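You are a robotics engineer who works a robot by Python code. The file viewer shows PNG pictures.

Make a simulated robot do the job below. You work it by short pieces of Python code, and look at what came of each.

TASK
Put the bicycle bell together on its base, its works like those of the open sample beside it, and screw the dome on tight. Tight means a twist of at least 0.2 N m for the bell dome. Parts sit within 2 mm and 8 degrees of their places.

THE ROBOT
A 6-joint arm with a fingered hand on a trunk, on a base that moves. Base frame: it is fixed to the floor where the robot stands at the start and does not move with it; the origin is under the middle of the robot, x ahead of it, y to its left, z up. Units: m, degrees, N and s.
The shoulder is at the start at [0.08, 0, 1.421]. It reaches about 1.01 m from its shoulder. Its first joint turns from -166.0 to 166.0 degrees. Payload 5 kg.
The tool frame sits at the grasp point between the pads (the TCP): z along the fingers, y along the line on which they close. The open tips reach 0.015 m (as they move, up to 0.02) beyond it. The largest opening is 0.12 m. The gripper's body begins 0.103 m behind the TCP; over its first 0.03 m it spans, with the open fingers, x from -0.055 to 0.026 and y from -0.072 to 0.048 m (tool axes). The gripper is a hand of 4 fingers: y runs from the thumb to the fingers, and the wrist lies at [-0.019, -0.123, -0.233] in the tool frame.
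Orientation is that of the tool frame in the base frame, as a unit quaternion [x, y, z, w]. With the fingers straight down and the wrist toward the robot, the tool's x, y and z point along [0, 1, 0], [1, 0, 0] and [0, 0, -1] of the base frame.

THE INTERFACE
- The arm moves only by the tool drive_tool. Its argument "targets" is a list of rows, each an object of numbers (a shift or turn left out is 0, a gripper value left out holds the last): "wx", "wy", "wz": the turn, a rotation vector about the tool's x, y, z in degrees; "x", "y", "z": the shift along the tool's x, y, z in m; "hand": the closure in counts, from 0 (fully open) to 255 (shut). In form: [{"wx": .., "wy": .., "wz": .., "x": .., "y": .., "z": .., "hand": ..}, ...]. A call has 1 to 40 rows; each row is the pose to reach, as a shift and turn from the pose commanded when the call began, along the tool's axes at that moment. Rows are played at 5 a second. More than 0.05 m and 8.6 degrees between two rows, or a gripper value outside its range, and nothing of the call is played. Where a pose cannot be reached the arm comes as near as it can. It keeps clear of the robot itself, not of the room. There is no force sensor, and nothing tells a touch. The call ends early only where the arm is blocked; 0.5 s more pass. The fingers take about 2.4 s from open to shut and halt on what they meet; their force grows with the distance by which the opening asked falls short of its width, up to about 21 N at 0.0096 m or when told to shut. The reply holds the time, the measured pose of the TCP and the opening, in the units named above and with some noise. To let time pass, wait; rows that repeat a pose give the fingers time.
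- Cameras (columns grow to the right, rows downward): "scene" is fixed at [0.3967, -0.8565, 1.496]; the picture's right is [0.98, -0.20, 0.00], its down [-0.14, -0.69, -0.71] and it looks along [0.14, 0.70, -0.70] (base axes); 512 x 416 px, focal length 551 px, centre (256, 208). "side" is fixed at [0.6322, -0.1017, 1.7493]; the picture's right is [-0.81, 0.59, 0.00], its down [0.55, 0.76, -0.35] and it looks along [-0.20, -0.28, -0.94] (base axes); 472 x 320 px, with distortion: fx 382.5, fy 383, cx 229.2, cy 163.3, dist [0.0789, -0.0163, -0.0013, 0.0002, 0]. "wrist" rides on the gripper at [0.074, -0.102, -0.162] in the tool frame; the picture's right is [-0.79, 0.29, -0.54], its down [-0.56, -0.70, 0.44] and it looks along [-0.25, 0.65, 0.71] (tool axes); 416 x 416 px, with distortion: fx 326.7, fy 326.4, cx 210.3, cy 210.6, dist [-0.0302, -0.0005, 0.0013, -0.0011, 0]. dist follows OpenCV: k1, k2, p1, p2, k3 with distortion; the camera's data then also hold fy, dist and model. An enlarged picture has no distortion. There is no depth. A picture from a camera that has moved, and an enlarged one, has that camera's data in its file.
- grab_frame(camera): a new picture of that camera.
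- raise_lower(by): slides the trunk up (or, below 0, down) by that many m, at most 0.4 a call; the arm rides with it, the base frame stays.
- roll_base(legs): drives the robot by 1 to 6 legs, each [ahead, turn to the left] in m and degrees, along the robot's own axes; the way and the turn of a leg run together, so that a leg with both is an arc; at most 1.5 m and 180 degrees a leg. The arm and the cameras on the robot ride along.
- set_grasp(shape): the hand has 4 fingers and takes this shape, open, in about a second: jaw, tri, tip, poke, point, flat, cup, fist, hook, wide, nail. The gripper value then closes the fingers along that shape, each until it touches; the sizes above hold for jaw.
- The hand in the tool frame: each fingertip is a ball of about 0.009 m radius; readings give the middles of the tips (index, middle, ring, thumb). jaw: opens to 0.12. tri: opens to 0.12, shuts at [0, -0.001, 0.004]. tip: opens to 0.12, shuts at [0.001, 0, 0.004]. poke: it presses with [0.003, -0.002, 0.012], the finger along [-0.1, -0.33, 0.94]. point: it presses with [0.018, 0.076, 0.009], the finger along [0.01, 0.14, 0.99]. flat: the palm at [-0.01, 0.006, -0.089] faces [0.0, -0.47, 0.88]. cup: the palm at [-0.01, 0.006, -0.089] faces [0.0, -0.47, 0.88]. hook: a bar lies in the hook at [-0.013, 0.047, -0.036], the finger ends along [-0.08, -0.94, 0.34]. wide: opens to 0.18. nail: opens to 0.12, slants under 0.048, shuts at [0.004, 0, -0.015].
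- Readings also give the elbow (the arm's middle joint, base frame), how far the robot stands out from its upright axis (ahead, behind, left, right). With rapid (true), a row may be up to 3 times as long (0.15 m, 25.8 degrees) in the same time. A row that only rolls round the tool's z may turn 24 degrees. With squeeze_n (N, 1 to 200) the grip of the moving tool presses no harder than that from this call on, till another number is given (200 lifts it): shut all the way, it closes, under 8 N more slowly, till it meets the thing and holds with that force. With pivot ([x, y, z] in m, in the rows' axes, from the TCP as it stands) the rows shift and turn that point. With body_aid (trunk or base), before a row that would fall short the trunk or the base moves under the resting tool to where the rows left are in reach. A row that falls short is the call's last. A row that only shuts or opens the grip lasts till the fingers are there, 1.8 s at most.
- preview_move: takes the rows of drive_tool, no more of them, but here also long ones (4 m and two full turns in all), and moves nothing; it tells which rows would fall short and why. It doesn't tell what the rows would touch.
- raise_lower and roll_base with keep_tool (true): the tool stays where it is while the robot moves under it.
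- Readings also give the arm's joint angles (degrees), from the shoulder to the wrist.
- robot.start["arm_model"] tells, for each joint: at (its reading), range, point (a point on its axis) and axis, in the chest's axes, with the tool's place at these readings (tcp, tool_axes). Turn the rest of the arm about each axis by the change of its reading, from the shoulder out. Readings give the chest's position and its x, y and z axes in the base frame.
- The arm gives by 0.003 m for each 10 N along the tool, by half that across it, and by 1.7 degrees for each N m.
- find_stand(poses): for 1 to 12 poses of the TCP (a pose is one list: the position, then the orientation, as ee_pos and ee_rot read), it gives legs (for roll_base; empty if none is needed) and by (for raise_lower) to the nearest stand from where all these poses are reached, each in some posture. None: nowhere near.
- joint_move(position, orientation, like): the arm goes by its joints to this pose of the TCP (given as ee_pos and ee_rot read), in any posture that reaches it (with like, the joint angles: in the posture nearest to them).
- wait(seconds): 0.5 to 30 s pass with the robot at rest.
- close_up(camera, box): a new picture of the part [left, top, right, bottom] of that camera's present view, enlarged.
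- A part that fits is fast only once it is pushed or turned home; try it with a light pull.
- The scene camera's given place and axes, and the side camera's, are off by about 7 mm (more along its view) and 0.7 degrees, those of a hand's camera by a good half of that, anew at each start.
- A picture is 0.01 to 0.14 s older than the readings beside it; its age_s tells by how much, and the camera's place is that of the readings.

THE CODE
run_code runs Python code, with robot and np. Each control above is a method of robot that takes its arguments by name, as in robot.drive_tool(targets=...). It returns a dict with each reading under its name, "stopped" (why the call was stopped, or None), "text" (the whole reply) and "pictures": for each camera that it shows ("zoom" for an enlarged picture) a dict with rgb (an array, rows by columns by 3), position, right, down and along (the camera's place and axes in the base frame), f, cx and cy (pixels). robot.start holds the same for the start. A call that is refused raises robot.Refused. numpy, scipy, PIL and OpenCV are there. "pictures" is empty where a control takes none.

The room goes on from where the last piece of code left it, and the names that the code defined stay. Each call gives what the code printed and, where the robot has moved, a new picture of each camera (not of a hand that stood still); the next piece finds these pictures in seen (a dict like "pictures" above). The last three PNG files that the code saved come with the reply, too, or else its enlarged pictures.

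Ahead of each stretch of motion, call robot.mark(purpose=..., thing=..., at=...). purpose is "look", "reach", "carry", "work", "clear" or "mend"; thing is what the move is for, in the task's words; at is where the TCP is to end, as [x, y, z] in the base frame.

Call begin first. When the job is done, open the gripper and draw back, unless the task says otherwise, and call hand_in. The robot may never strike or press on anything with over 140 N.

Request:
begin()

```text
The code runs in /workdir/runs/start0.
clock: 0.0
ee_pos: [0.3001, -0.5155, 1.0559]
ee_rot: [0.708, 0.706, 0.0, 0.001]
opening: 0.1197
shape: jaw
fingertips: [[0.0086, 0.0683, 0.0036], [-0.0148, 0.0691, 0.0052], [-0.0362, 0.0689, -0.0001], [0.0002, -0.0693, 0.0012]]
joint angles: [79.8, 33.5, 0.0, 96.2, 41.0, -115.2, -56.9]
elbow: [0.1268, -0.253, 1.1016]
trunk travel left (down, up): [-0.7, 0.14]
robot x, y, heading: [0.0027, -0.0022, 0.1]
stands out: [0.391, 0.296, 0.338, 0.592]
chest position: [0.0008, -0.0, 1.4206]
chest axes: [[1.0, 0.0, 0.0], [0.0, 1.0, 0.0002], [0.0, -0.0002, 1.0]]
at 0 s; pictures: scene, wrist, side
```

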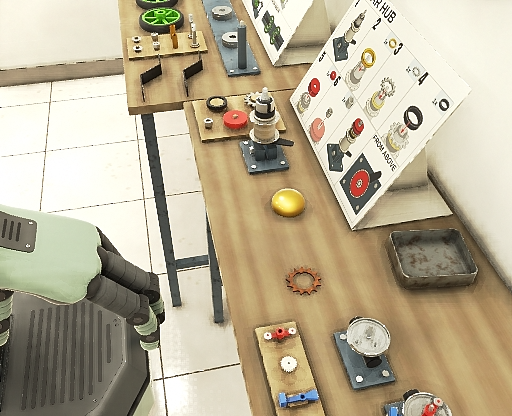

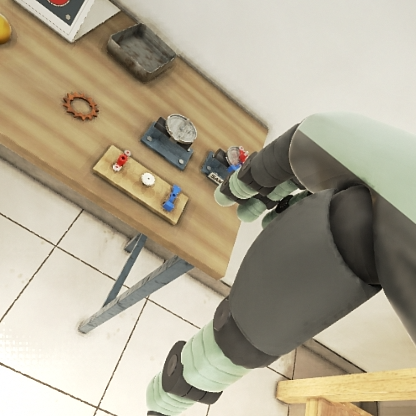

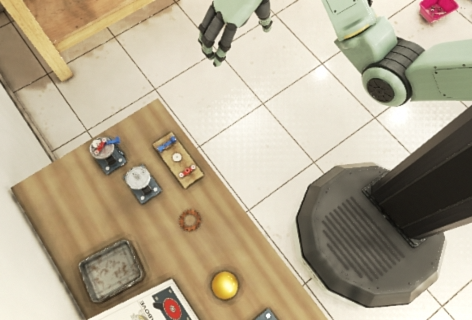

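```python
import json, cv2
from PIL import Image
print({k:v for k,v in robot.start.items() if k not in ('pictures','text')})
for k,p in robot.start['pictures'].items(): print(k,{a:b for a,b in p.items() if a!='rgb'})
r=robot.close_up(camera='scene',box=[240,300,345,416]); z1=r['pictures']['zoom']; print(r['text'],{a:b for a,b in z1.items() if a!='rgb'}, z1['rgb'].shape)
r=robot.close_up(camera='scene',box=[320,305,410,400]); z2=r['pictures']['zoom']
r=robot.close_up(camera='side',box=[80,125,135,180]); z3=r['pictures']['zoom']
```

```text
{'stopped': None, 'clock': 0.0, 'ee_pos': [0.3001, -0.5155, 1.0559], 'ee_rot': [0.708, 0.706, 0.0, 0.001], 'opening': 0.1197, 'shape': 'jaw', 'fingertips': [[0.0086, 0.0683, 0.0036], [-0.0148, 0.0691, 0.0052], [-0.0362, 0.0689, -0.0001], [0.0002, -0.0693, 0.0012]], 'joint angles': [79.8, 33.5, 0.0, 96.2, 41.0, -115.2, -56.9], 'elbow': [0.1268, -0.253, 1.1016], 'trunk travel left (down, up)': [-0.7, 0.14], 'robot x, y, heading': [0.0027, -0.0022, 0.1], 'stands out': [0.391, 0.296, 0.338, 0.592], 'chest position': [0.0008, -0.0, 1.4206], 'chest axes': [[1.0, 0.0, 0.0], [0.0, 1.0, 0.0002], [0.0, -0.0002, 1.0]], 'arm_model': {'at': [79.79, 33.46, 0.0, 96.19, 40.96, -115.17, -56.93], 'range': [[-164.0, 164.0], [-66.0, 124.0], [0.0, 0.0], [2.0, 147.0], [-164.0, 164.0], [-115.0, 115.0], [-172.0, 172.0]], 'point': [[0.0799, 0.0003, 0.1051], [0.0799, 0.0003, 0.0001], [0.0919, -0.066, -0.1018], [0.1255, -0.2525, -0.3182], [0.1447, -0.3592, -0.2786], [0.1762, -0.5343, -0.1311], [0.2185, -0.5344, -0.1869]], 'axis': [[0.0, -0.0002, -1.0], [-0.9842, -0.1773, 0.0], [0.0, 0.0, 0.0], [-0.9842, -0.1773, 0.0], [0.1365, -0.7577, 0.6382], [-0.669, -0.5456, -0.5047], [0.6032, -0.0019, -0.7976]], 'slides': [False, False, False, False, False, False, False], 'tcp':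 [0.2996, -0.5154, -0.3639], 'tool_axes': [[0.0012, 1.0, -0.0015], [1.0, -0.0012, 0.0018], [0.0018, -0.0015, -1.0]]}}
scene {'position': array([ 0.3967, -0.8565,  1.496 ]), 'right': array([ 0.9803, -0.1975,  0.    ]), 'down': array([-0.1391, -0.6906, -0.7097]), 'along': array([ 0.1402,  0.6957, -0.7045]), 'f': 550.6, 'cx': 256.0, 'cy': 208.0, 'age_s': 0.026}
wrist {'position': array([ 0.1982, -0.4424,  1.2181]), 'right': array([ 0.2856, -0.7897,  0.5429]), 'down': array([-0.7008, -0.5586, -0.4437]), 'along': array([ 0.6536, -0.2537, -0.713 ]), 'f': 326.7, 'cx': 210.3, 'cy': 210.6, 'fy': 326.4, 'dist': array([-0.0302, -0.0005,  0.0013, -0.0011,  0.    ]), 'model': 'radial', 'age_s': 0.033}
side {'position': array([ 0.6322, -0.1017,  1.7493]), 'right': array([-0.8079,  0.5893,  0.    ]), 'down': array([ 0.5529,  0.758 , -0.346 ]), 'along': array([-0.2039, -0.2796, -0.9382]), 'f': 382.5, 'cx': 229.2, 'cy': 163.3, 'fy': 383.0, 'dist': array([ 0.0789, -0.0163, -0.0013,  0.0002,  0.    ]), 'model': 'radial', 'age_s': 0.029}
3.59 times; it has an f, cx and cy of its own {'position': array([ 0.3967, -0.8565,  1.496 ]), 'right': array([ 0.9803, -0.1975,  0.    ]), 'down': array([-0.1391, -0.6906, -0.7097]), 'along': array([ 0.1402,  0.6957, -0.7045]), 'f': 1974.7, 'cx': 125.1, 'cy': -329.9, 'age_s': 0.026} (416, 512, 3)
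at 0 s; pictures: 002_zoom.png, 003_zoom.png, 004_zoom.png
```

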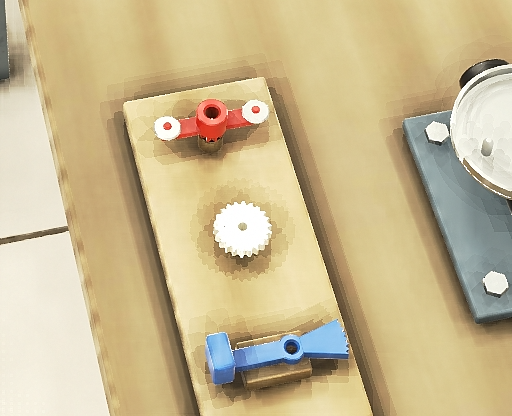

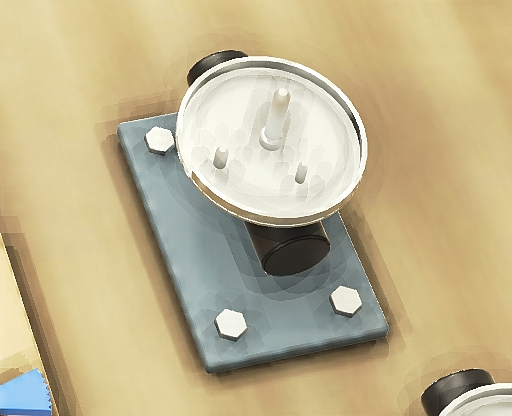

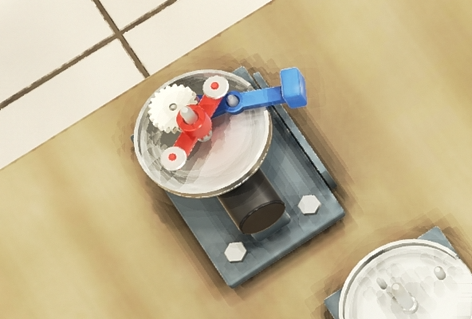

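```python
Z={}
def cu(name,cam,box):
    r=robot.close_up(camera=cam,box=box); Z[name]=r['pictures']['zoom']; return Z[name]
Z['sc_board']=z1;Z['sc_base']=z2;Z['sd_sample']=z3
cu('sc_sample','scene',[380,360,465,416])
cu('sd_base','side',[115,155,175,210])
cu('sd_board','side',[145,128,215,192])
```

```text
at 0 s; pictures: 005_zoom.png, 006_zoom.png, 007_zoom.png
```

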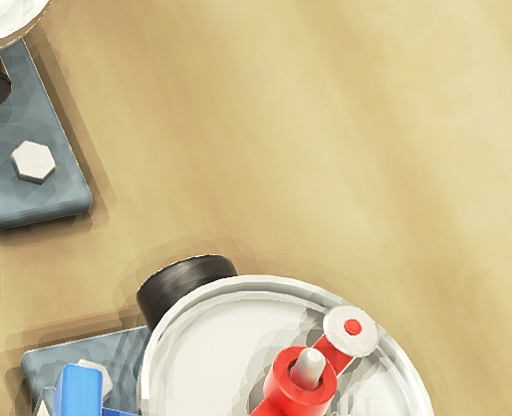

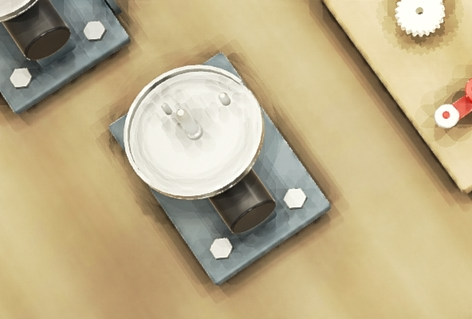

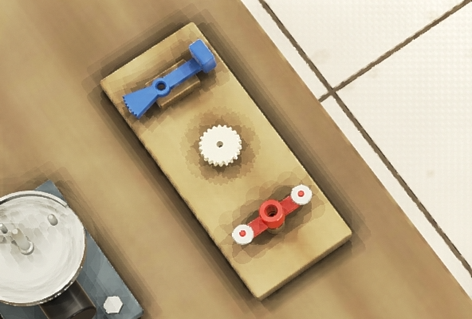

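```python
cu('w_sample','wrist',[195,130,265,200])
cu('w_base','wrist',[135,105,205,175])
cu('w_board','wrist',[90,130,195,235])
```

```text
at 0 s; pictures: 008_zoom.png, 009_zoom.png, 010_zoom.png
```

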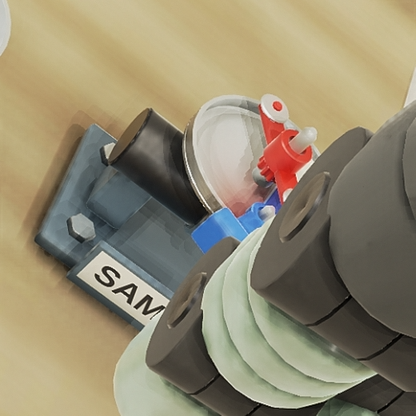

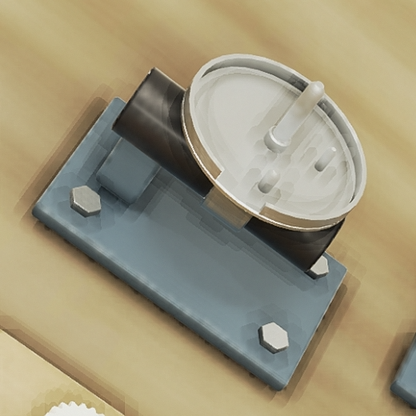

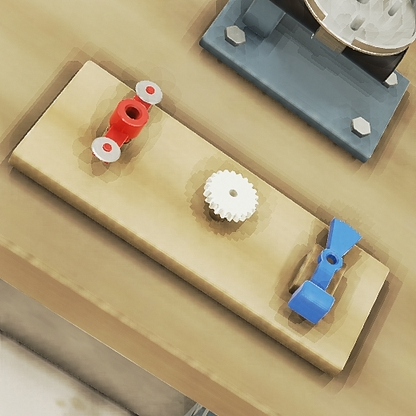

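```python
def show(name,box=None,s=2,out=None,grid=False):
    im=Z[name]['rgb']
    if box is None: box=[0,0,im.shape[1],im.shape[0]]
    c=im[box[1]:box[3],box[0]:box[2]]
    c=cv2.resize(c,None,fx=s,fy=s,interpolation=cv2.INTER_CUBIC)
    Image.fromarray(c).save(out or f'{name}_v.png')
cu('sc_lever','scene',[260,347,345,416])
cu('sc_rotor','scene',[240,312,325,381])
cu('w_lever','wrist',[140,165,209,234])
cu('w_rotor','wrist',[100,135,169,204])
show('sc_lever');show('sc_rotor');show('sd_sample',[100,40,340,240],4)
```

```text
at 0 s; pictures: sc_lever_v.png, sc_rotor_v.png, sd_sample_v.png
```

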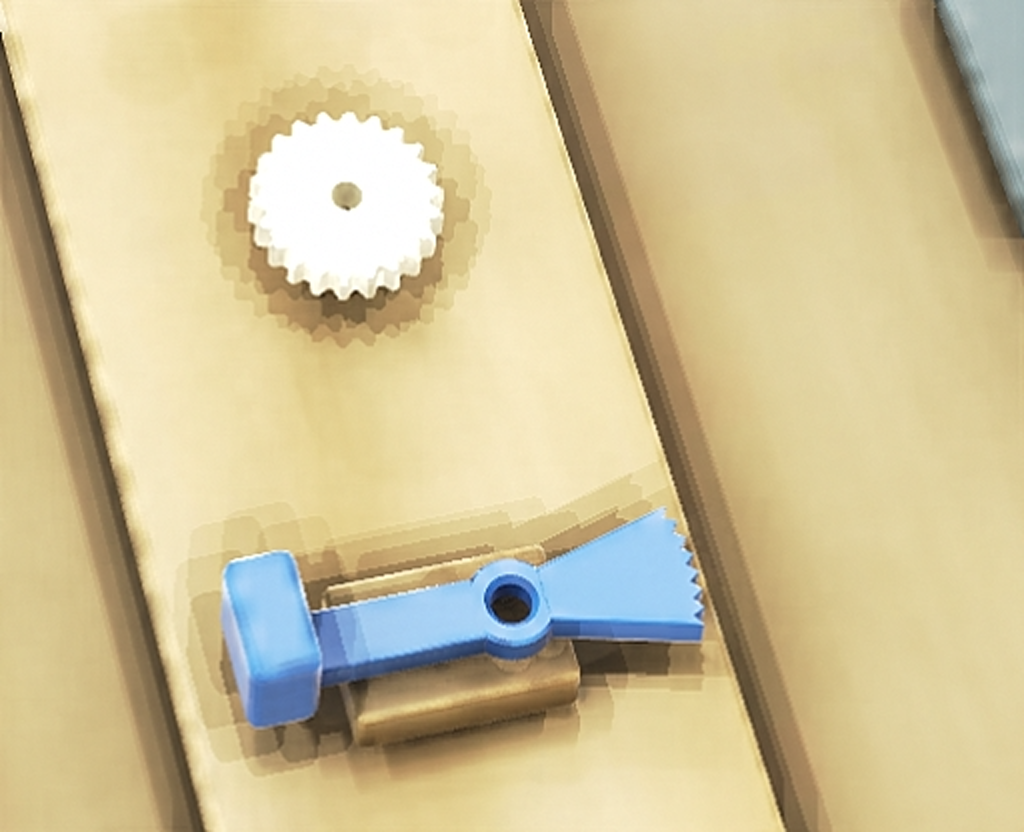

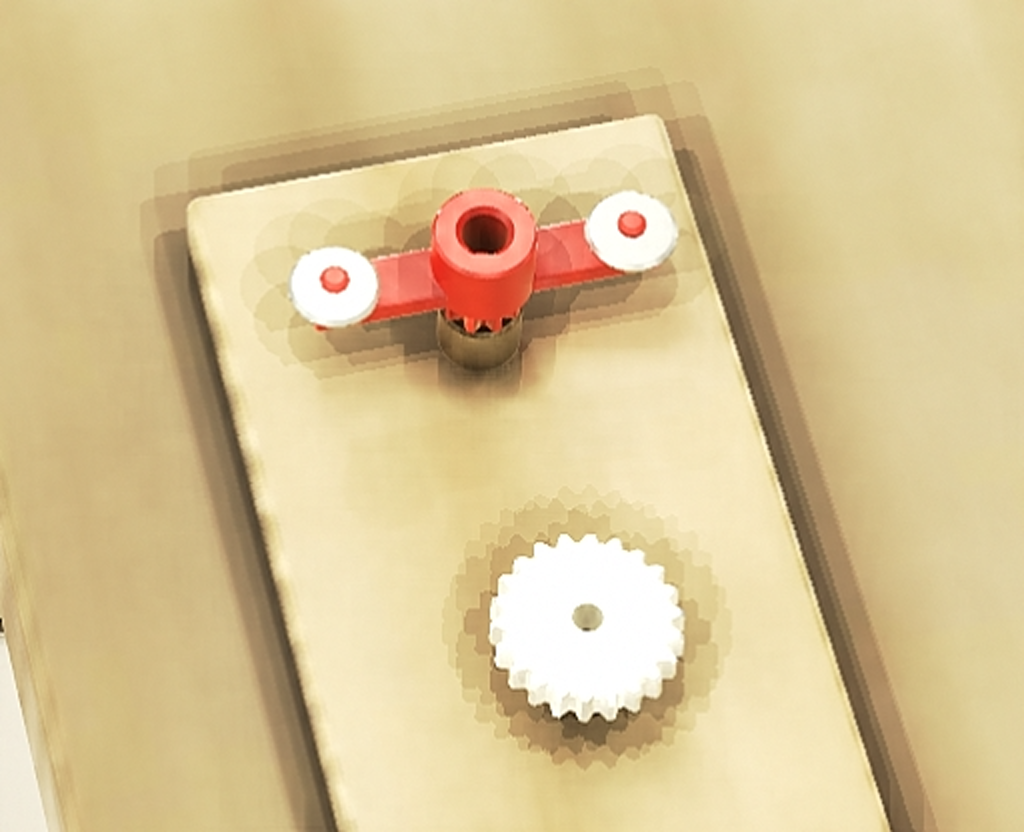

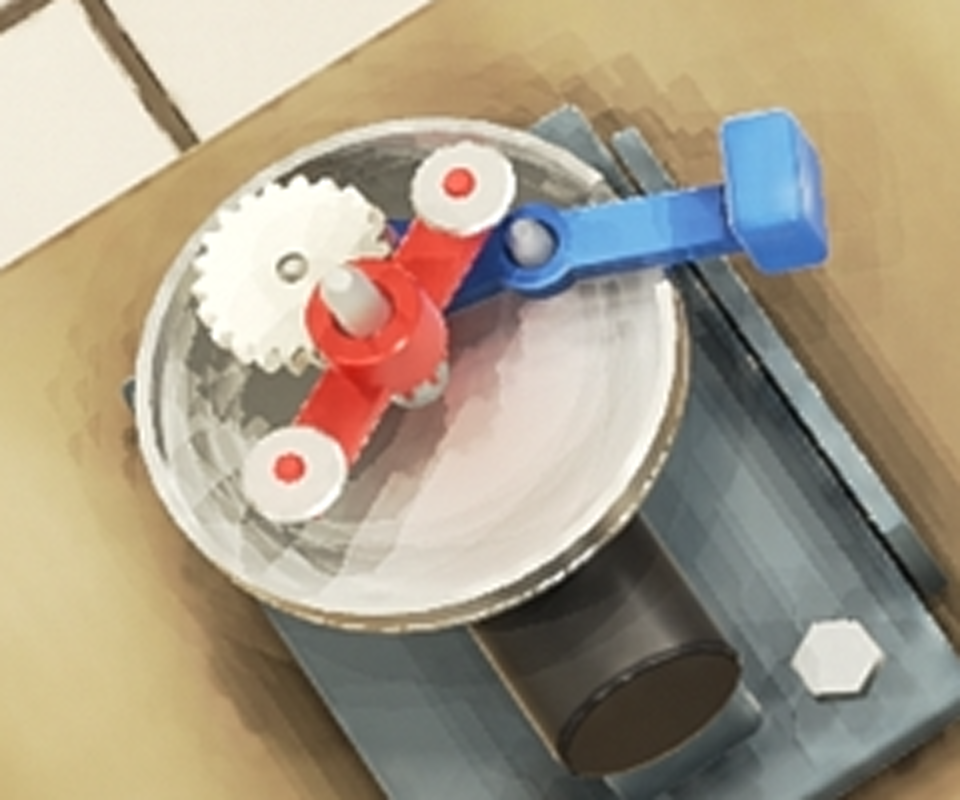

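```python
cu('sc_dome','scene',[245,168,330,237])
show('w_lever',s=2.4);show('w_rotor',s=2.4);show('sc_dome')
```

```text
at 0 s; pictures: w_lever_v.png, w_rotor_v.png, sc_dome_v.png
```

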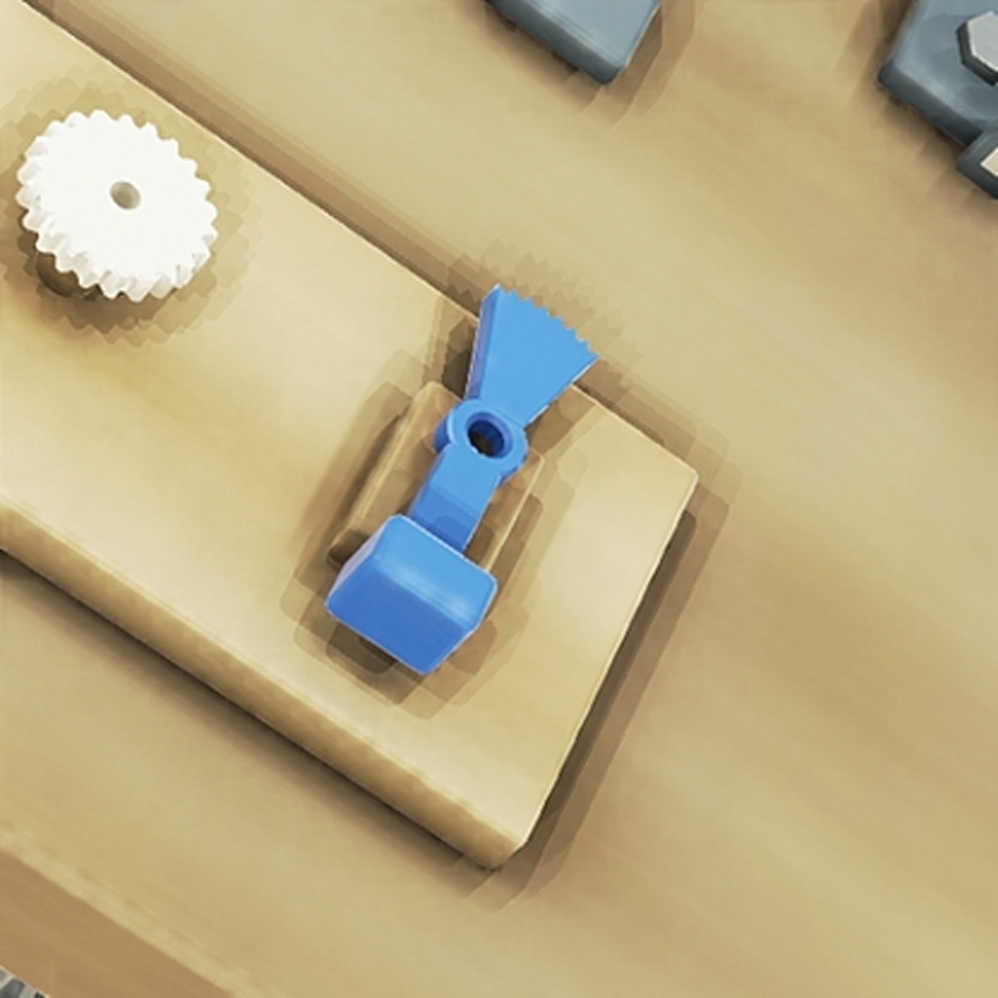

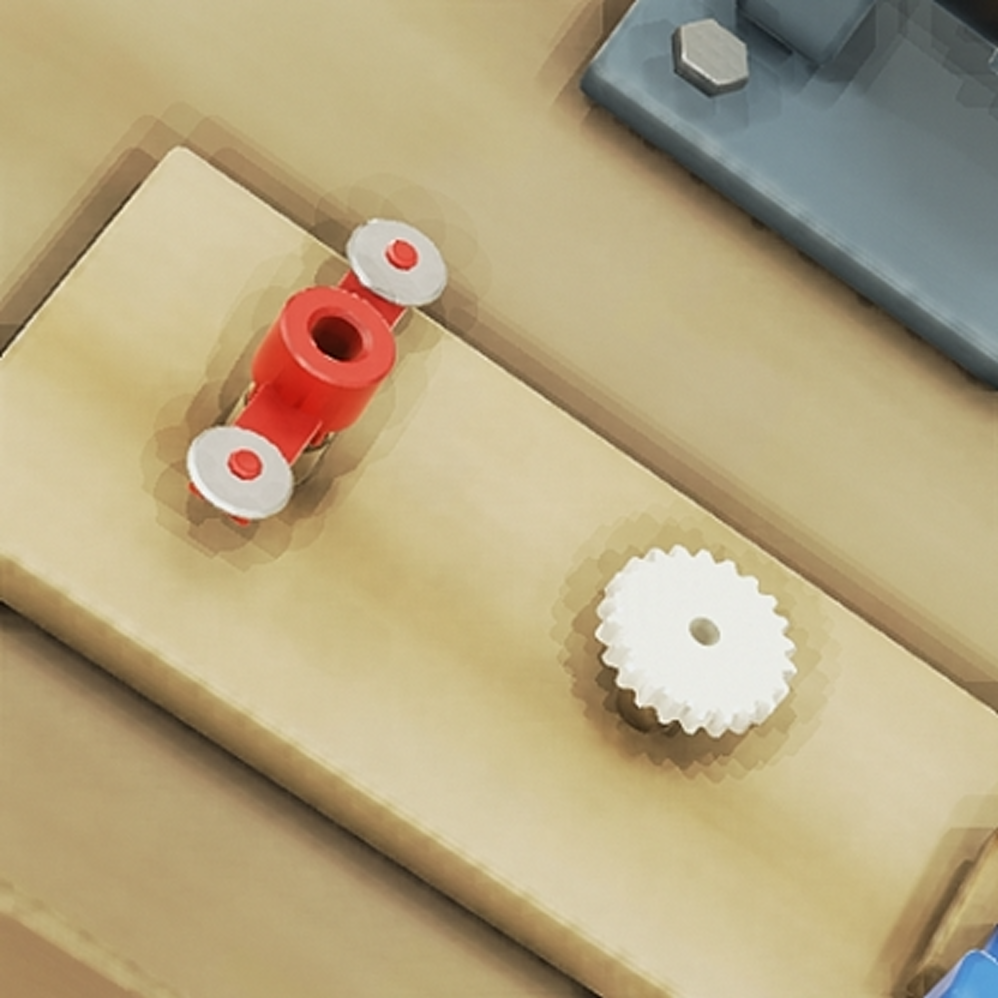

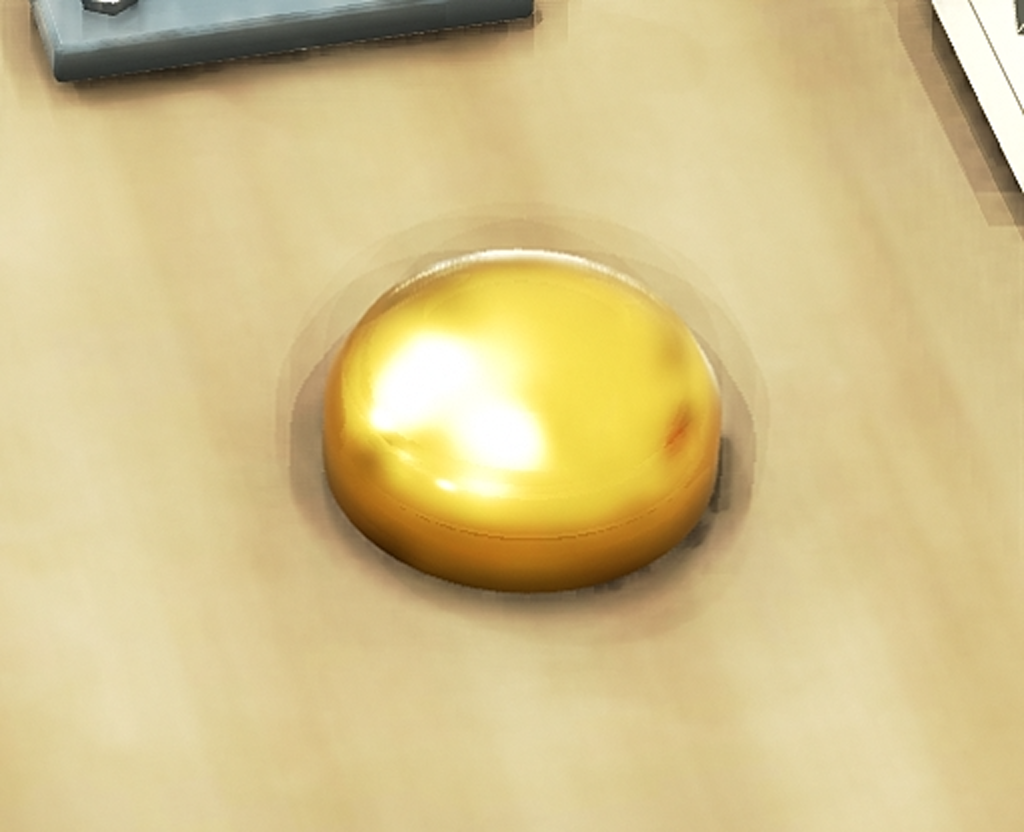

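```python
cu('sd_board6','side',[141,133,219,186])
cu('sd_base6','side',[100,155,178,208])
cu('sc_base6','scene',[320,312,405,395])
cu('sd_sample6','side',[68,125,146,178])
show('sd_board6',s=2.4);show('sd_base6',s=2.4);show('sc_base6',s=2.4)
```

```text
at 0 s; pictures: sd_board6_v.png, sd_base6_v.png, sc_base6_v.png
```

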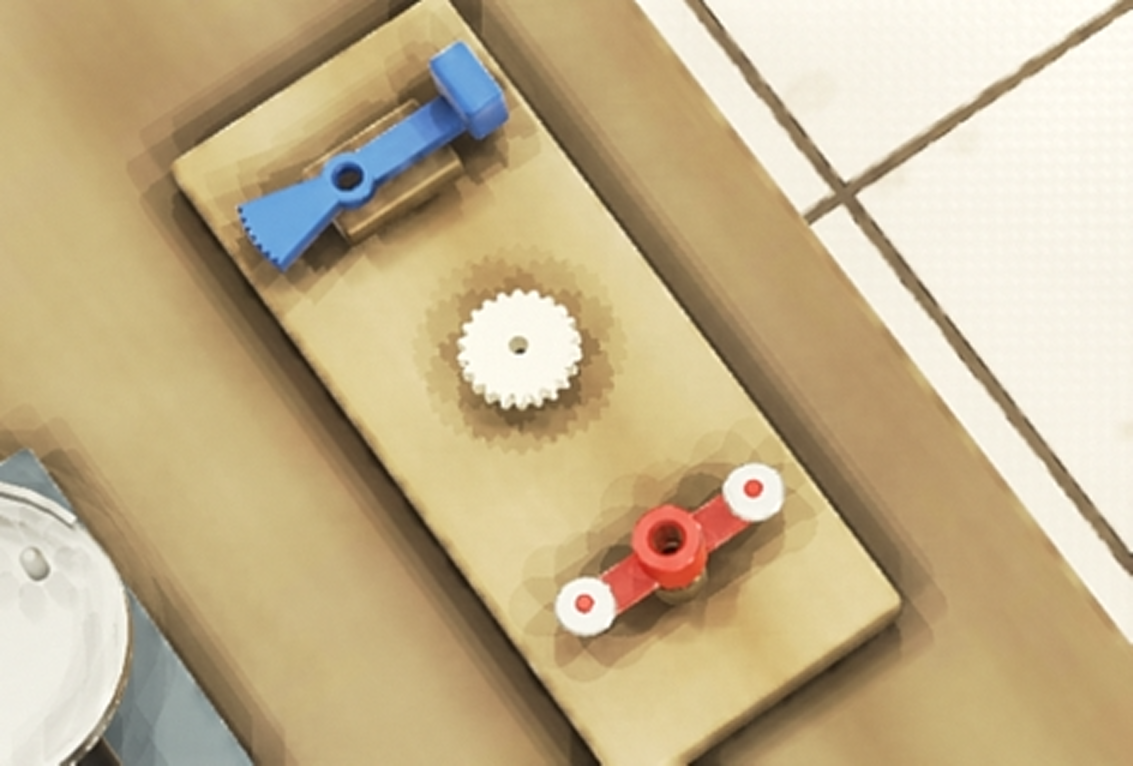

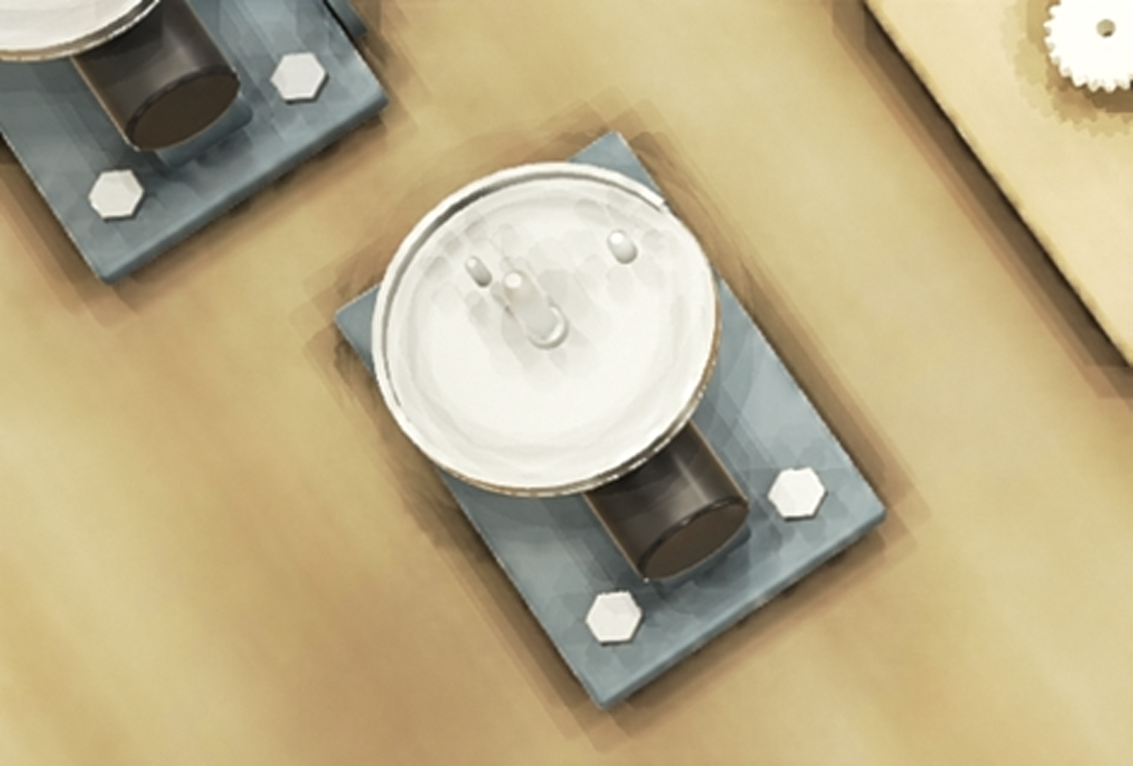

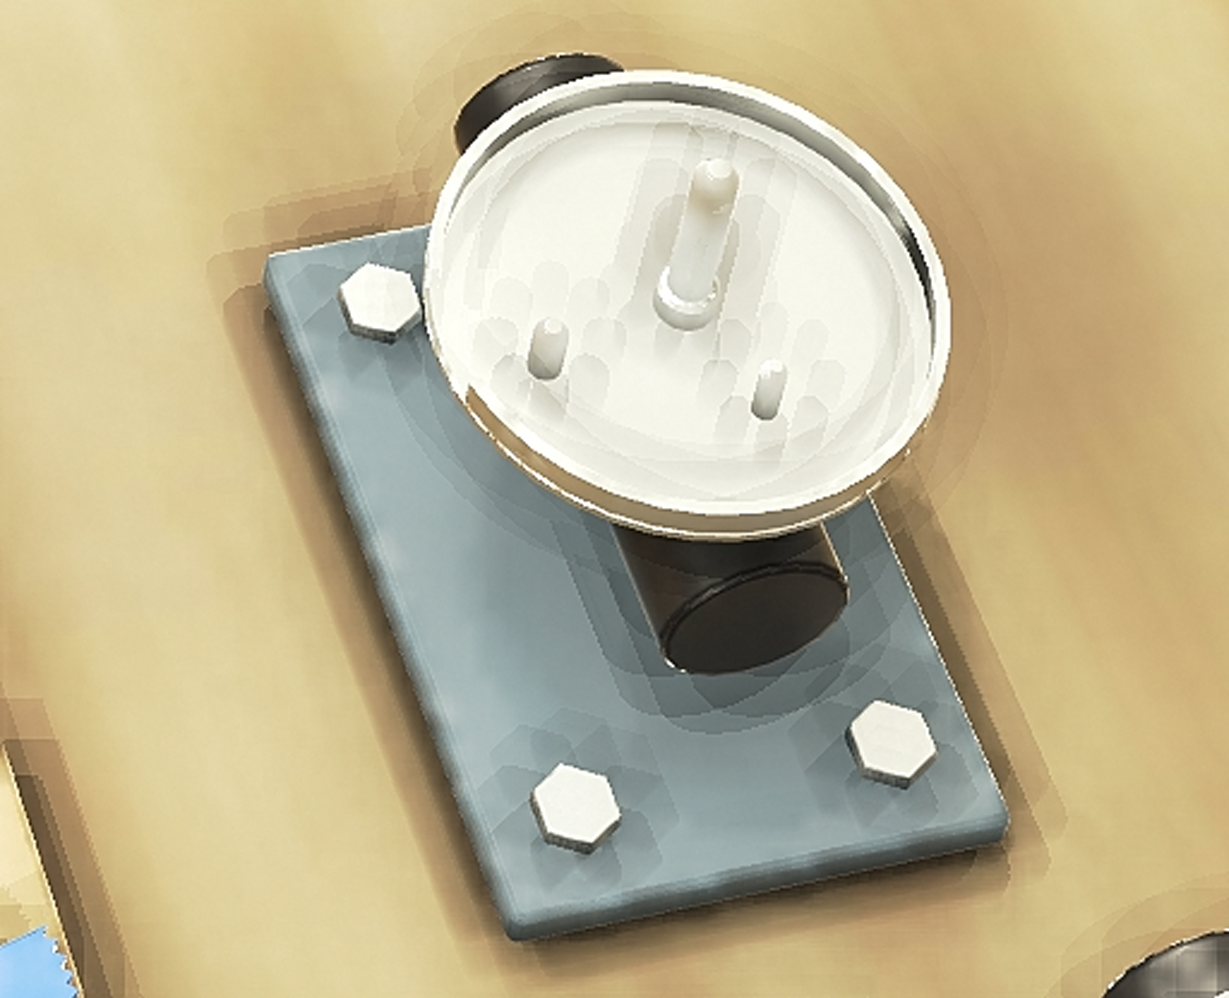

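```python
show('w_base',s=2.4);show('w_sample',s=2.4);show('sd_sample6',s=2.4)
```

```text
at 0 s; pictures: w_base_v.png, w_sample_v.png, sd_sample6_v.png
```

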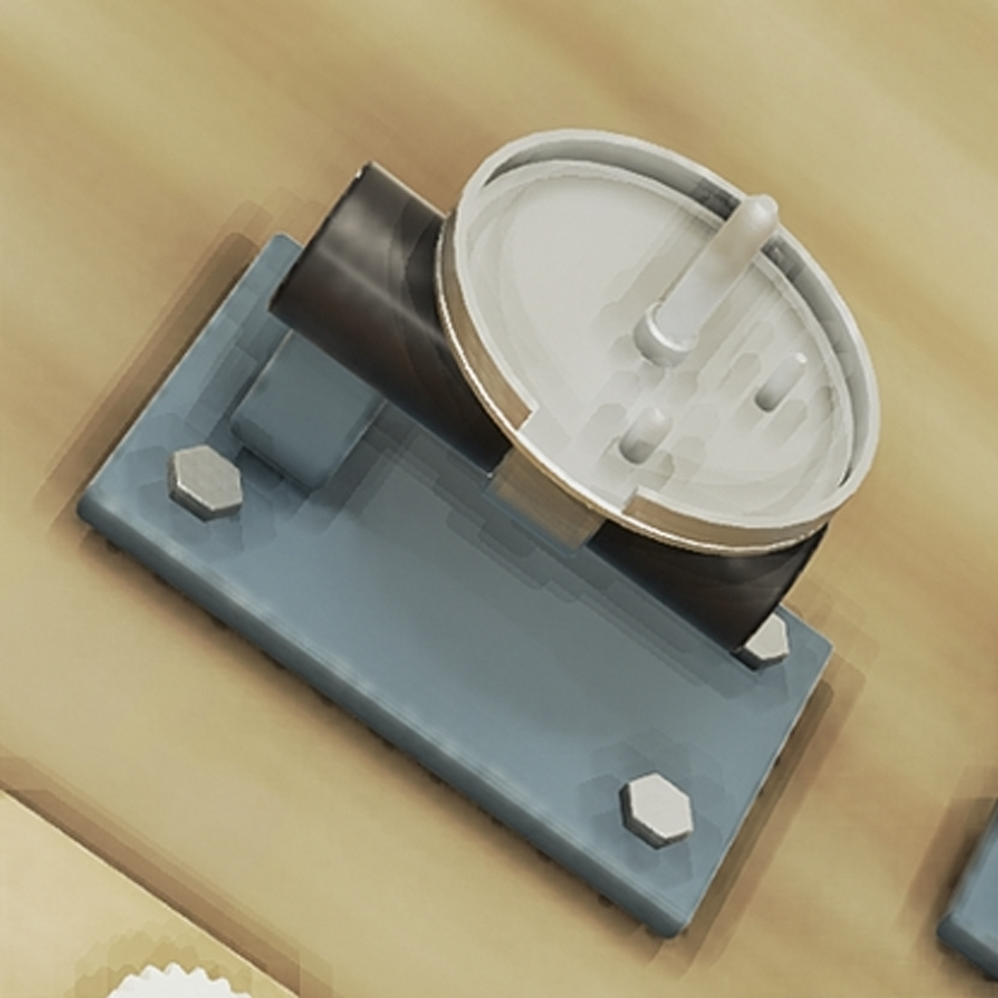

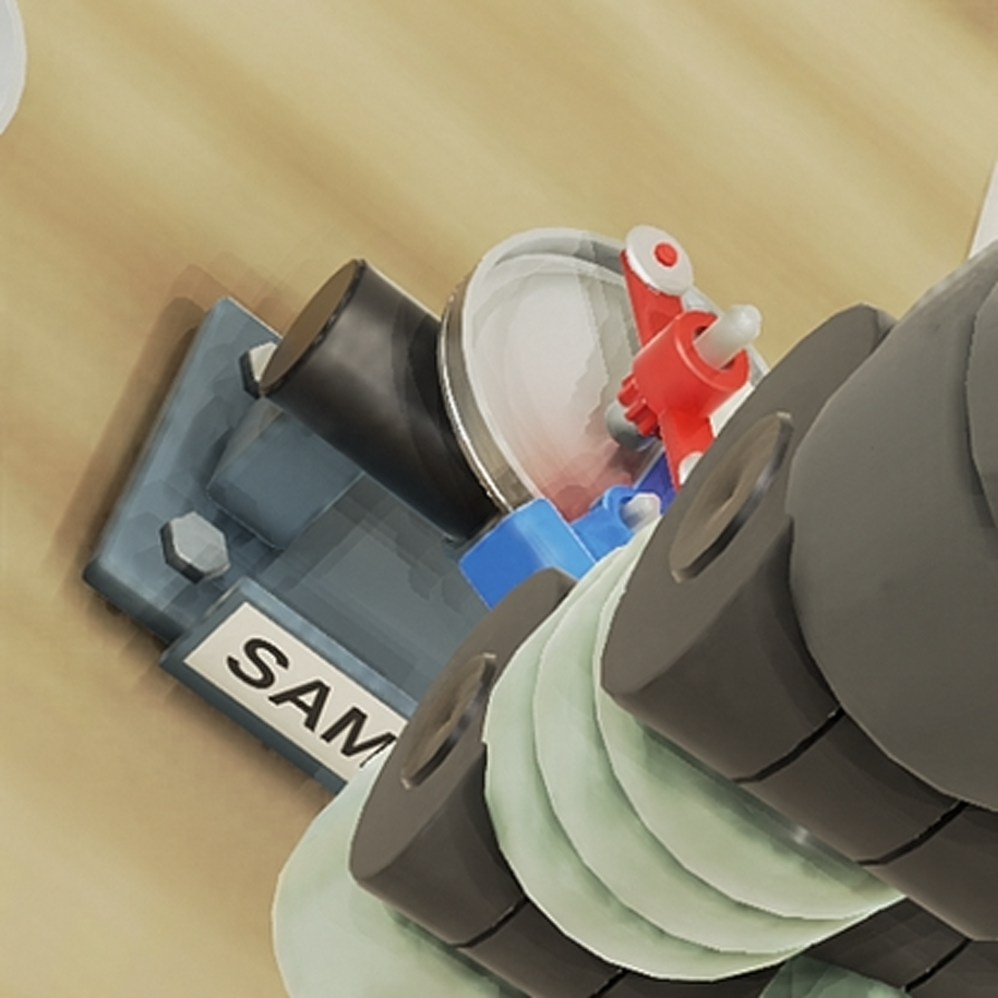

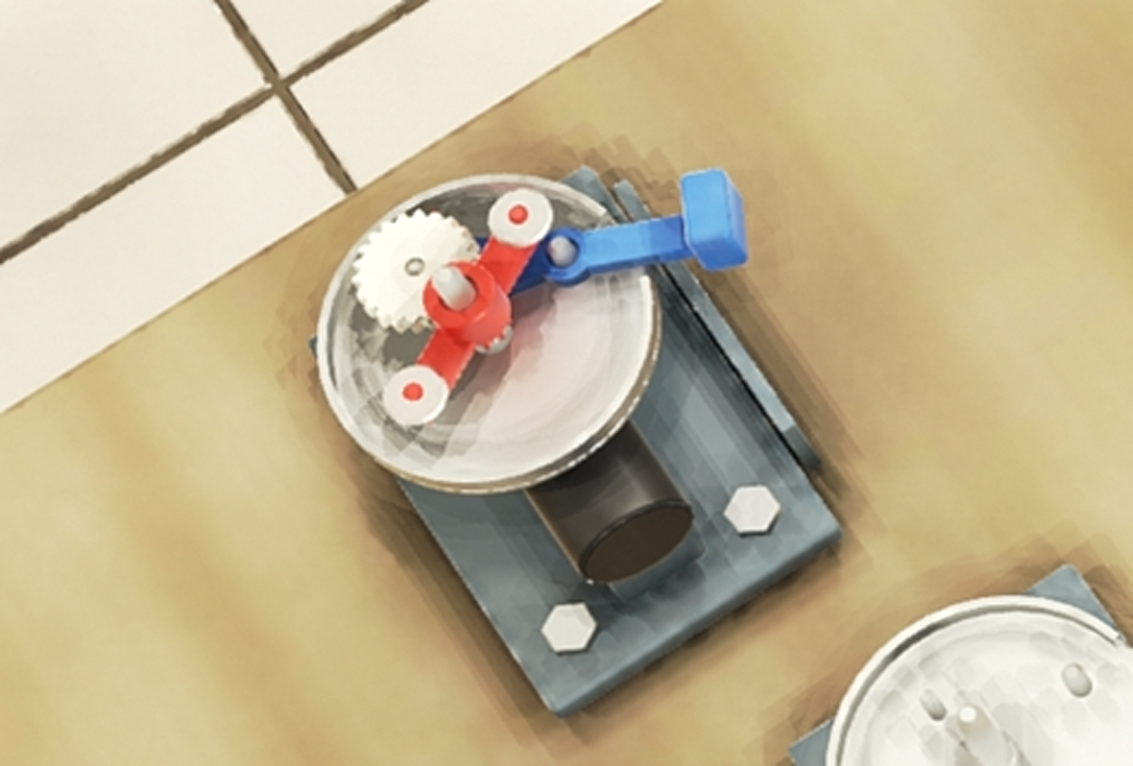

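```python
from scipy.spatial.transform import Rotation as R
from scipy.optimize import least_squares
for n in ['w_sample','w_base','w_board','w_lever','w_rotor']:
    print(n,Z[n]['position'],Z[n]['right'],Z[n]['down'],Z[n]['along'],Z[n]['f'],Z[n]['cx'],Z[n]['cy'])
r=robot.grab_frame(camera='wrist'); print(r.keys(), r['text'])
OBS=[]
def ob(z,s,**pts):
    for k,(u,v) in pts.items(): OBS.append((k,z,u/s,v/s))
ob('sc_lever',2,Lh=(512,598),Gh=(347,195))
ob('sc_rotor',2,Rh=(485,231),RA=(334,277),RB=(631,222),Gh=(587,617))
ob('w_lever',2.4,Lh=(487,433),Gh=(125,195))
ob('w_rotor',2.4,Rh=(337,337),RA=(246,463),RB=(402,253),Gh=(705,632),b1=(713,53))
ob('sd_board6',2.4,Lh=(347,177),Gh=(518,345),Rh=(667,537),RA=(753,488),RB=(584,603))
ob('sd_base6',2.4,b1=(797,492),b4=(613,616),s1=(299,76),s4=(116,193),Pt=(512,280),PLt=(618,238),PGt=(473,262))
ob('sc_base6',2.4,b1=(380,299),b2=(577,804),b3=(893,739),Pt=(717,169),PLt=(551,326),PGt=(773,367))
ob('w_base',2.4,b1=(208,479),b2=(659,806),Pt=(765,204),PLt=(657,414),PGt=(799,360))
ob('w_sample',2.4,s1=(199,544),sRB=(667,254),sPt=(748,315))
ob('sd_sample6',2.4,s1=(752,509),s4=(568,626),sRB=(412,391),sRA=(518,214),sPt=(443,277),sGh=(415,266),sLt=(558,243))
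ob('sc_sample',1,sRB=(352,326),sPt=(313,355),b3=(34,160))
def camof(z): return 'scene' if z.startswith('sc') else 'side' if z.startswith('sd') else 'wrist'
def Rc(p): return np.array([p['right'],p['down'],p['along']]).T
def orth(M):
    u,s,vt=np.linalg.svd(M); return u@vt
CAL={c:np.zeros(6) for c in ['scene','side','wrist']}
WP={}  # per-view pose corrections
def view(z): return z.split('_')[0]
def campose(z,cal=None,wp=None):
    cal=cal or CAL; wp=WP if wp is None else wp
    p=Z[z]; d=cal[camof(z)]; M=orth(Rc(p))
    pos=p['position']+M@d[:3]; M=M@R.from_rotvec(d[3:]).as_matrix()
    if view(z) in wp:
        e=wp[view(z)]; pos=pos+e[:3]; M=R.from_rotvec(e[3:]).as_matrix()@M
    return pos,M
def proj(z,X,cal=None,wp=None):
    pos,M=campose(z,cal,wp); p=Z[z]; c=(np.asarray(X)-pos)@M
    return np.stack([p['f']*c[...,0]/c[...,2]+p['cx'],p['f']*c[...,1]/c[...,2]+p['cy']],-1)
def ray(z,u,v):
    pos,M=campose(z); p=Z[z]; d=M@np.array([(u-p['cx'])/p['f'],(v-p['cy'])/p['f'],1]); return pos,d/np.linalg.norm(d)
def atz(z,u,v,h,s=1):
    o,d=ray(z,u/s,v/s); return o+d*(h-o[2])/d[2]
def tri(obs):
    A=np.zeros((3,3));b=np.zeros(3)
    for z,u,v in obs:
        o,d=ray(z,u,v); Pm=np.eye(3)-np.outer(d,d); A+=Pm;b+=Pm@o
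    return np.linalg.solve(A,b)
np.set_printoptions(precision=4,suppress=True,linewidth=160)
P={}
def bundle(verbose=True,extra=None):
    names=sorted({o[0] for o in OBS}); names=[n for n in names if len({view(o[1]) for o in OBS if o[0]==n})>1]
    obs=[o for o in OBS if o[0] in names]
    cams=list(CAL); views=sorted({view(o[1]) for o in obs if camof(o[1])=='wrist'})
    X0=np.array([tri([o[1:] for o in obs if o[0]==n]) for n in names])
    def unpack(x):
        cal={c:x[6*i:6*i+6] for i,c in enumerate(cams)}; k=18
        wp={v:x[k+6*i:k+6*i+6] for i,v in enumerate(views)}; k+=6*len(views)
        return cal,wp,dict(zip(names,x[k:].reshape(-1,3)))
    def f(x):
        cal,wp,X=unpack(x); r=[]
        for n,z,u,v in obs: r+=list((proj(z,X[n],cal,wp)-[u,v])/0.7)
        for c in cams:
            k=0.55 if c=='wrist' else 1
            r+=list(cal[c][:3]/(k*np.array([.004,.004,.007])))+list(cal[c][3:]/(k*np.radians(.5)))
        for v in views: r+=list(wp[v][:3]/.0003)+list(wp[v][3:]/np.radians(.06))
        if extra: r+=list(extra(X,cal,wp))
        return np.array(r)
    x0=np.concatenate([CAL[c] for c in cams]+[WP.get(v,np.zeros(6)) for v in views]+[X0.ravel()])
    s=least_squares(f,x0,x_scale=1e-3,loss='soft_l1',f_scale=2)
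    cal,wp,X=unpack(s.x); CAL.update(cal); WP.update(wp); P.update(X)
    cov=np.linalg.inv(s.jac.T@s.jac); sd=np.sqrt(np.diag(cov))[18+6*len(views):].reshape(-1,3)
    if verbose:
        for c in cams: print(c,CAL[c][:3]*1000,np.degrees(CAL[c][3:]))
        for v in views: print(v,WP[v][:3]*1000,np.degrees(WP[v][3:]))
        for i,n in enumerate(names): print(n,X[n],(sd[i]*1000).round(1),[round(float(np.linalg.norm(proj(o[1],X[n])-o[2:])),1) for o in obs if o[0]==n])
def lev(X,cal,wp):
    r=[(X[a][2]-X[b][2])/.0001 for a,b in [('b1','b2'),('b1','b3'),('b1','s1'),('Pt','sPt')] if a in X and b in X]
    return r
bundle(extra=lev)
```

```text
w_sample [ 0.1982 -0.4424  1.2181] [ 0.2856 -0.7897  0.5429] [-0.7008 -0.5586 -0.4437] [ 0.6536 -0.2537 -0.713 ] 1930.2 90.9 478.6
w_base [ 0.1982 -0.4424  1.2181] [ 0.2856 -0.7897  0.5429] [-0.7008 -0.5586 -0.4437] [ 0.6536 -0.2537 -0.713 ] 1923.3 446.1 625.7
w_board [ 0.1982 -0.4424  1.2181] [ 0.2856 -0.7897  0.5429] [-0.7008 -0.5586 -0.4437] [ 0.6536 -0.2537 -0.713 ] 1285.8 476.1 319.7
w_lever [ 0.1982 -0.4424  1.2181] [ 0.2856 -0.7897  0.5429] [-0.7008 -0.5586 -0.4437] [ 0.6536 -0.2537 -0.713 ] 1965.4 423.5 275.0
w_rotor [ 0.1982 -0.4424  1.2181] [ 0.2856 -0.7897  0.5429] [-0.7008 -0.5586 -0.4437] [ 0.6536 -0.2537 -0.713 ] 1955.9 662.9 455.7
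dict_keys(['stopped', 'text', 'taken', 'pictures']) taken
scene [ 4.8924 -5.8469  7.2948] [ 1.1206  0.6742 -0.0075]
side [ 0.7128  0.2142 -0.254 ] [-0.0847 -0.2048  0.122 ]
wrist [ 0.3741  2.2296 -0.4979] [-0.2552  0.1402 -0.0691]
w [-0.0259 -0.0254 -0.0105] [-0.0098  0.0059 -0.0065]
Gh [ 0.5338 -0.4714  0.8262] [3.9 2.6 4.8] [0.2, 0.4, 0.3, 0.4, 0.3]
Lh [ 0.5403 -0.5192  0.8207] [3.9 2.8 4.8] [0.1, 0.2, 0.3]
PGt [ 0.6476 -0.485   0.862 ] [4.4 2.8 4.6] [0.4, 0.2, 0.4]
PLt [ 0.6256 -0.4743  0.8605] [4.3 2.8 4.6] [0.6, 0.6, 0.6]
Pt [ 0.6437 -0.4704  0.8801] [4.3 2.8 4.5] [0.2, 0.3, 0.5]
RA [ 0.5153 -0.4234  0.8282] [3.8 2.6 4.8] [0.2, 0.2, 0.4]
RB [ 0.5513 -0.423   0.8283] [4.  2.6 4.8] [0.3, 0.2, 0.2]
Rh [ 0.5333 -0.4232  0.8319] [3.9 2.6 4.8] [0.4, 0.3, 0.4]
b1 [ 0.6246 -0.4366  0.8098] [4.4 2.8 5.1] [0.3, 0.2, 0.1, 0.2]
b2 [ 0.6253 -0.5047  0.8098] [4.4 2.9 5.1] [0.2, 0.2]
s1 [ 0.6557 -0.5567  0.8098] [4.6 3.1 5.1] [0.4, 0.3, 0.1]
sPt [ 0.6747 -0.5902  0.88  ] [4.5 3.2 4.5] [0.4, 0.3, 0.1]
sRB [ 0.6901 -0.5813  0.8686] [4.6 3.2 4.6] [0.2, 0.2, 0.1]
at 0 s; pictures: none, as the robot has not moved
```

```python
def T(*a):
    obs=[(z,u/s,v/s) for z,s,u,v in a]; X=tri(obs); return X,[round(float(np.linalg.norm(proj(z,X)-[u,v])),1) for z,u,v in obs]
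print('pad top',T(('sc_lever',2,267,607),('w_lever',2.4,436,568),('sd_board6',2.4,465,78)))
print('Lpin base',T(('sc_base6',2.4,546,364),('w_base',2.4,637,447),('sd_base6',2.4,624,251)))
print('Gpin base',T(('sc_base6',2.4,766,407),('w_base',2.4,768,397),('sd_base6',2.4,483,279)))
print('post base',T(('sc_base6',2.4,686,305),('w_base',2.4,660,342),('sd_base6',2.4,548,329)))
print('board corner',T(('sc_rotor',2,658,114),('w_rotor',2.4,178,146)))
print('board corner',T(('sc_rotor',2,190,198),('sd_board6',2.4,900,600)))
print('board corner',T(('w_lever',2.4,698,475),('sd_board6',2.4,172,160)))
print('sector corner',T(('sc_lever',2,664,508),('w_lever',2.4,498,285),('sd_board6',2.4,281,263)))
print('sector corner',T(('sc_lever',2,703,627),('w_lever',2.4,598,357),('sd_board6',2.4,238,207)))
print('s pad',T(('sd_sample6',2.4,708,201),('w_sample',2.4,560,540)))
def rect(z,c,h,half=0.04,n=800,marks=()):
    # top view: picture up = +x, picture left = +y
    g=(np.arange(n)+.5-n/2)*2*half/n
    Y,X=np.meshgrid(c[1]-g,c[0]-g); uv=proj(z,np.stack([X,Y,np.full_like(X,h)],-1))-.5
    im=cv2.remap(Z[z]['rgb'],uv[...,0].astype('f4'),uv[...,1].astype('f4'),cv2.INTER_CUBIC)
    k=n/(2*half)
    for m in marks: cv2.drawMarker(im,(int(round(n/2-(m[1]-c[1])*k)),int(round(n/2-(m[0]-c[0])*k))),(0,200,0),cv2.MARKER_CROSS,12,1)
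    return im
def save(name,*ims): Image.fromarray(np.hstack(ims)).save(name+'.png')
save('a',rect('sc_lever',P['Lh'],P['Lh'][2]-.001,marks=[P['Lh']]),rect('sd_board6',P['Lh'],P['Lh'][2]-.001,marks=[P['Lh']]))
save('b',rect('sc_base6',P['Pt'],.8535,marks=[P['Pt'],P['PLt'],P['PGt']]),rect('sd_sample6',P['sPt'],.858,marks=[P['sPt']]))
save('c',rect('sc_rotor',P['Gh'],P['Gh'][2],half=.02,n=400),rect('sc_rotor',P['Rh'],P['Rh'][2],half=.02,n=400),rect('sd_board6',P['Rh'],P['Rh'][2]-.005,half=.02,n=400))
```

```text
pad top (array([ 0.5129, -0.5193,  0.8293]), [1.6, 1.0, 0.7])
Lpin base (array([ 0.6259, -0.4748,  0.854 ]), [0.4, 0.5, 0.4])
Gpin base (array([ 0.6481, -0.4849,  0.854 ]), [0.7, 0.9, 0.8])
post base (array([ 0.6439, -0.4706,  0.854 ]), [0.9, 0.7, 0.7])
board corner (array([ 0.5627, -0.3963,  0.8091]), [0.2, 0.2])
board corner (array([ 0.5037, -0.3967,  0.8091]), [0.0, 0.0])
board corner (array([ 0.5633, -0.5459,  0.8098]), [0.6, 0.4])
sector corner (array([ 0.5593, -0.5123,  0.8208]), [1.1, 0.6, 0.7])
sector corner (array([ 0.5596, -0.5264,  0.8203]), [0.9, 0.4, 0.7])
s pad (array([ 0.6312, -0.5823,  0.8676]), [0.5, 0.6])
at 0 s; pictures: a.png, b.png, c.png
```

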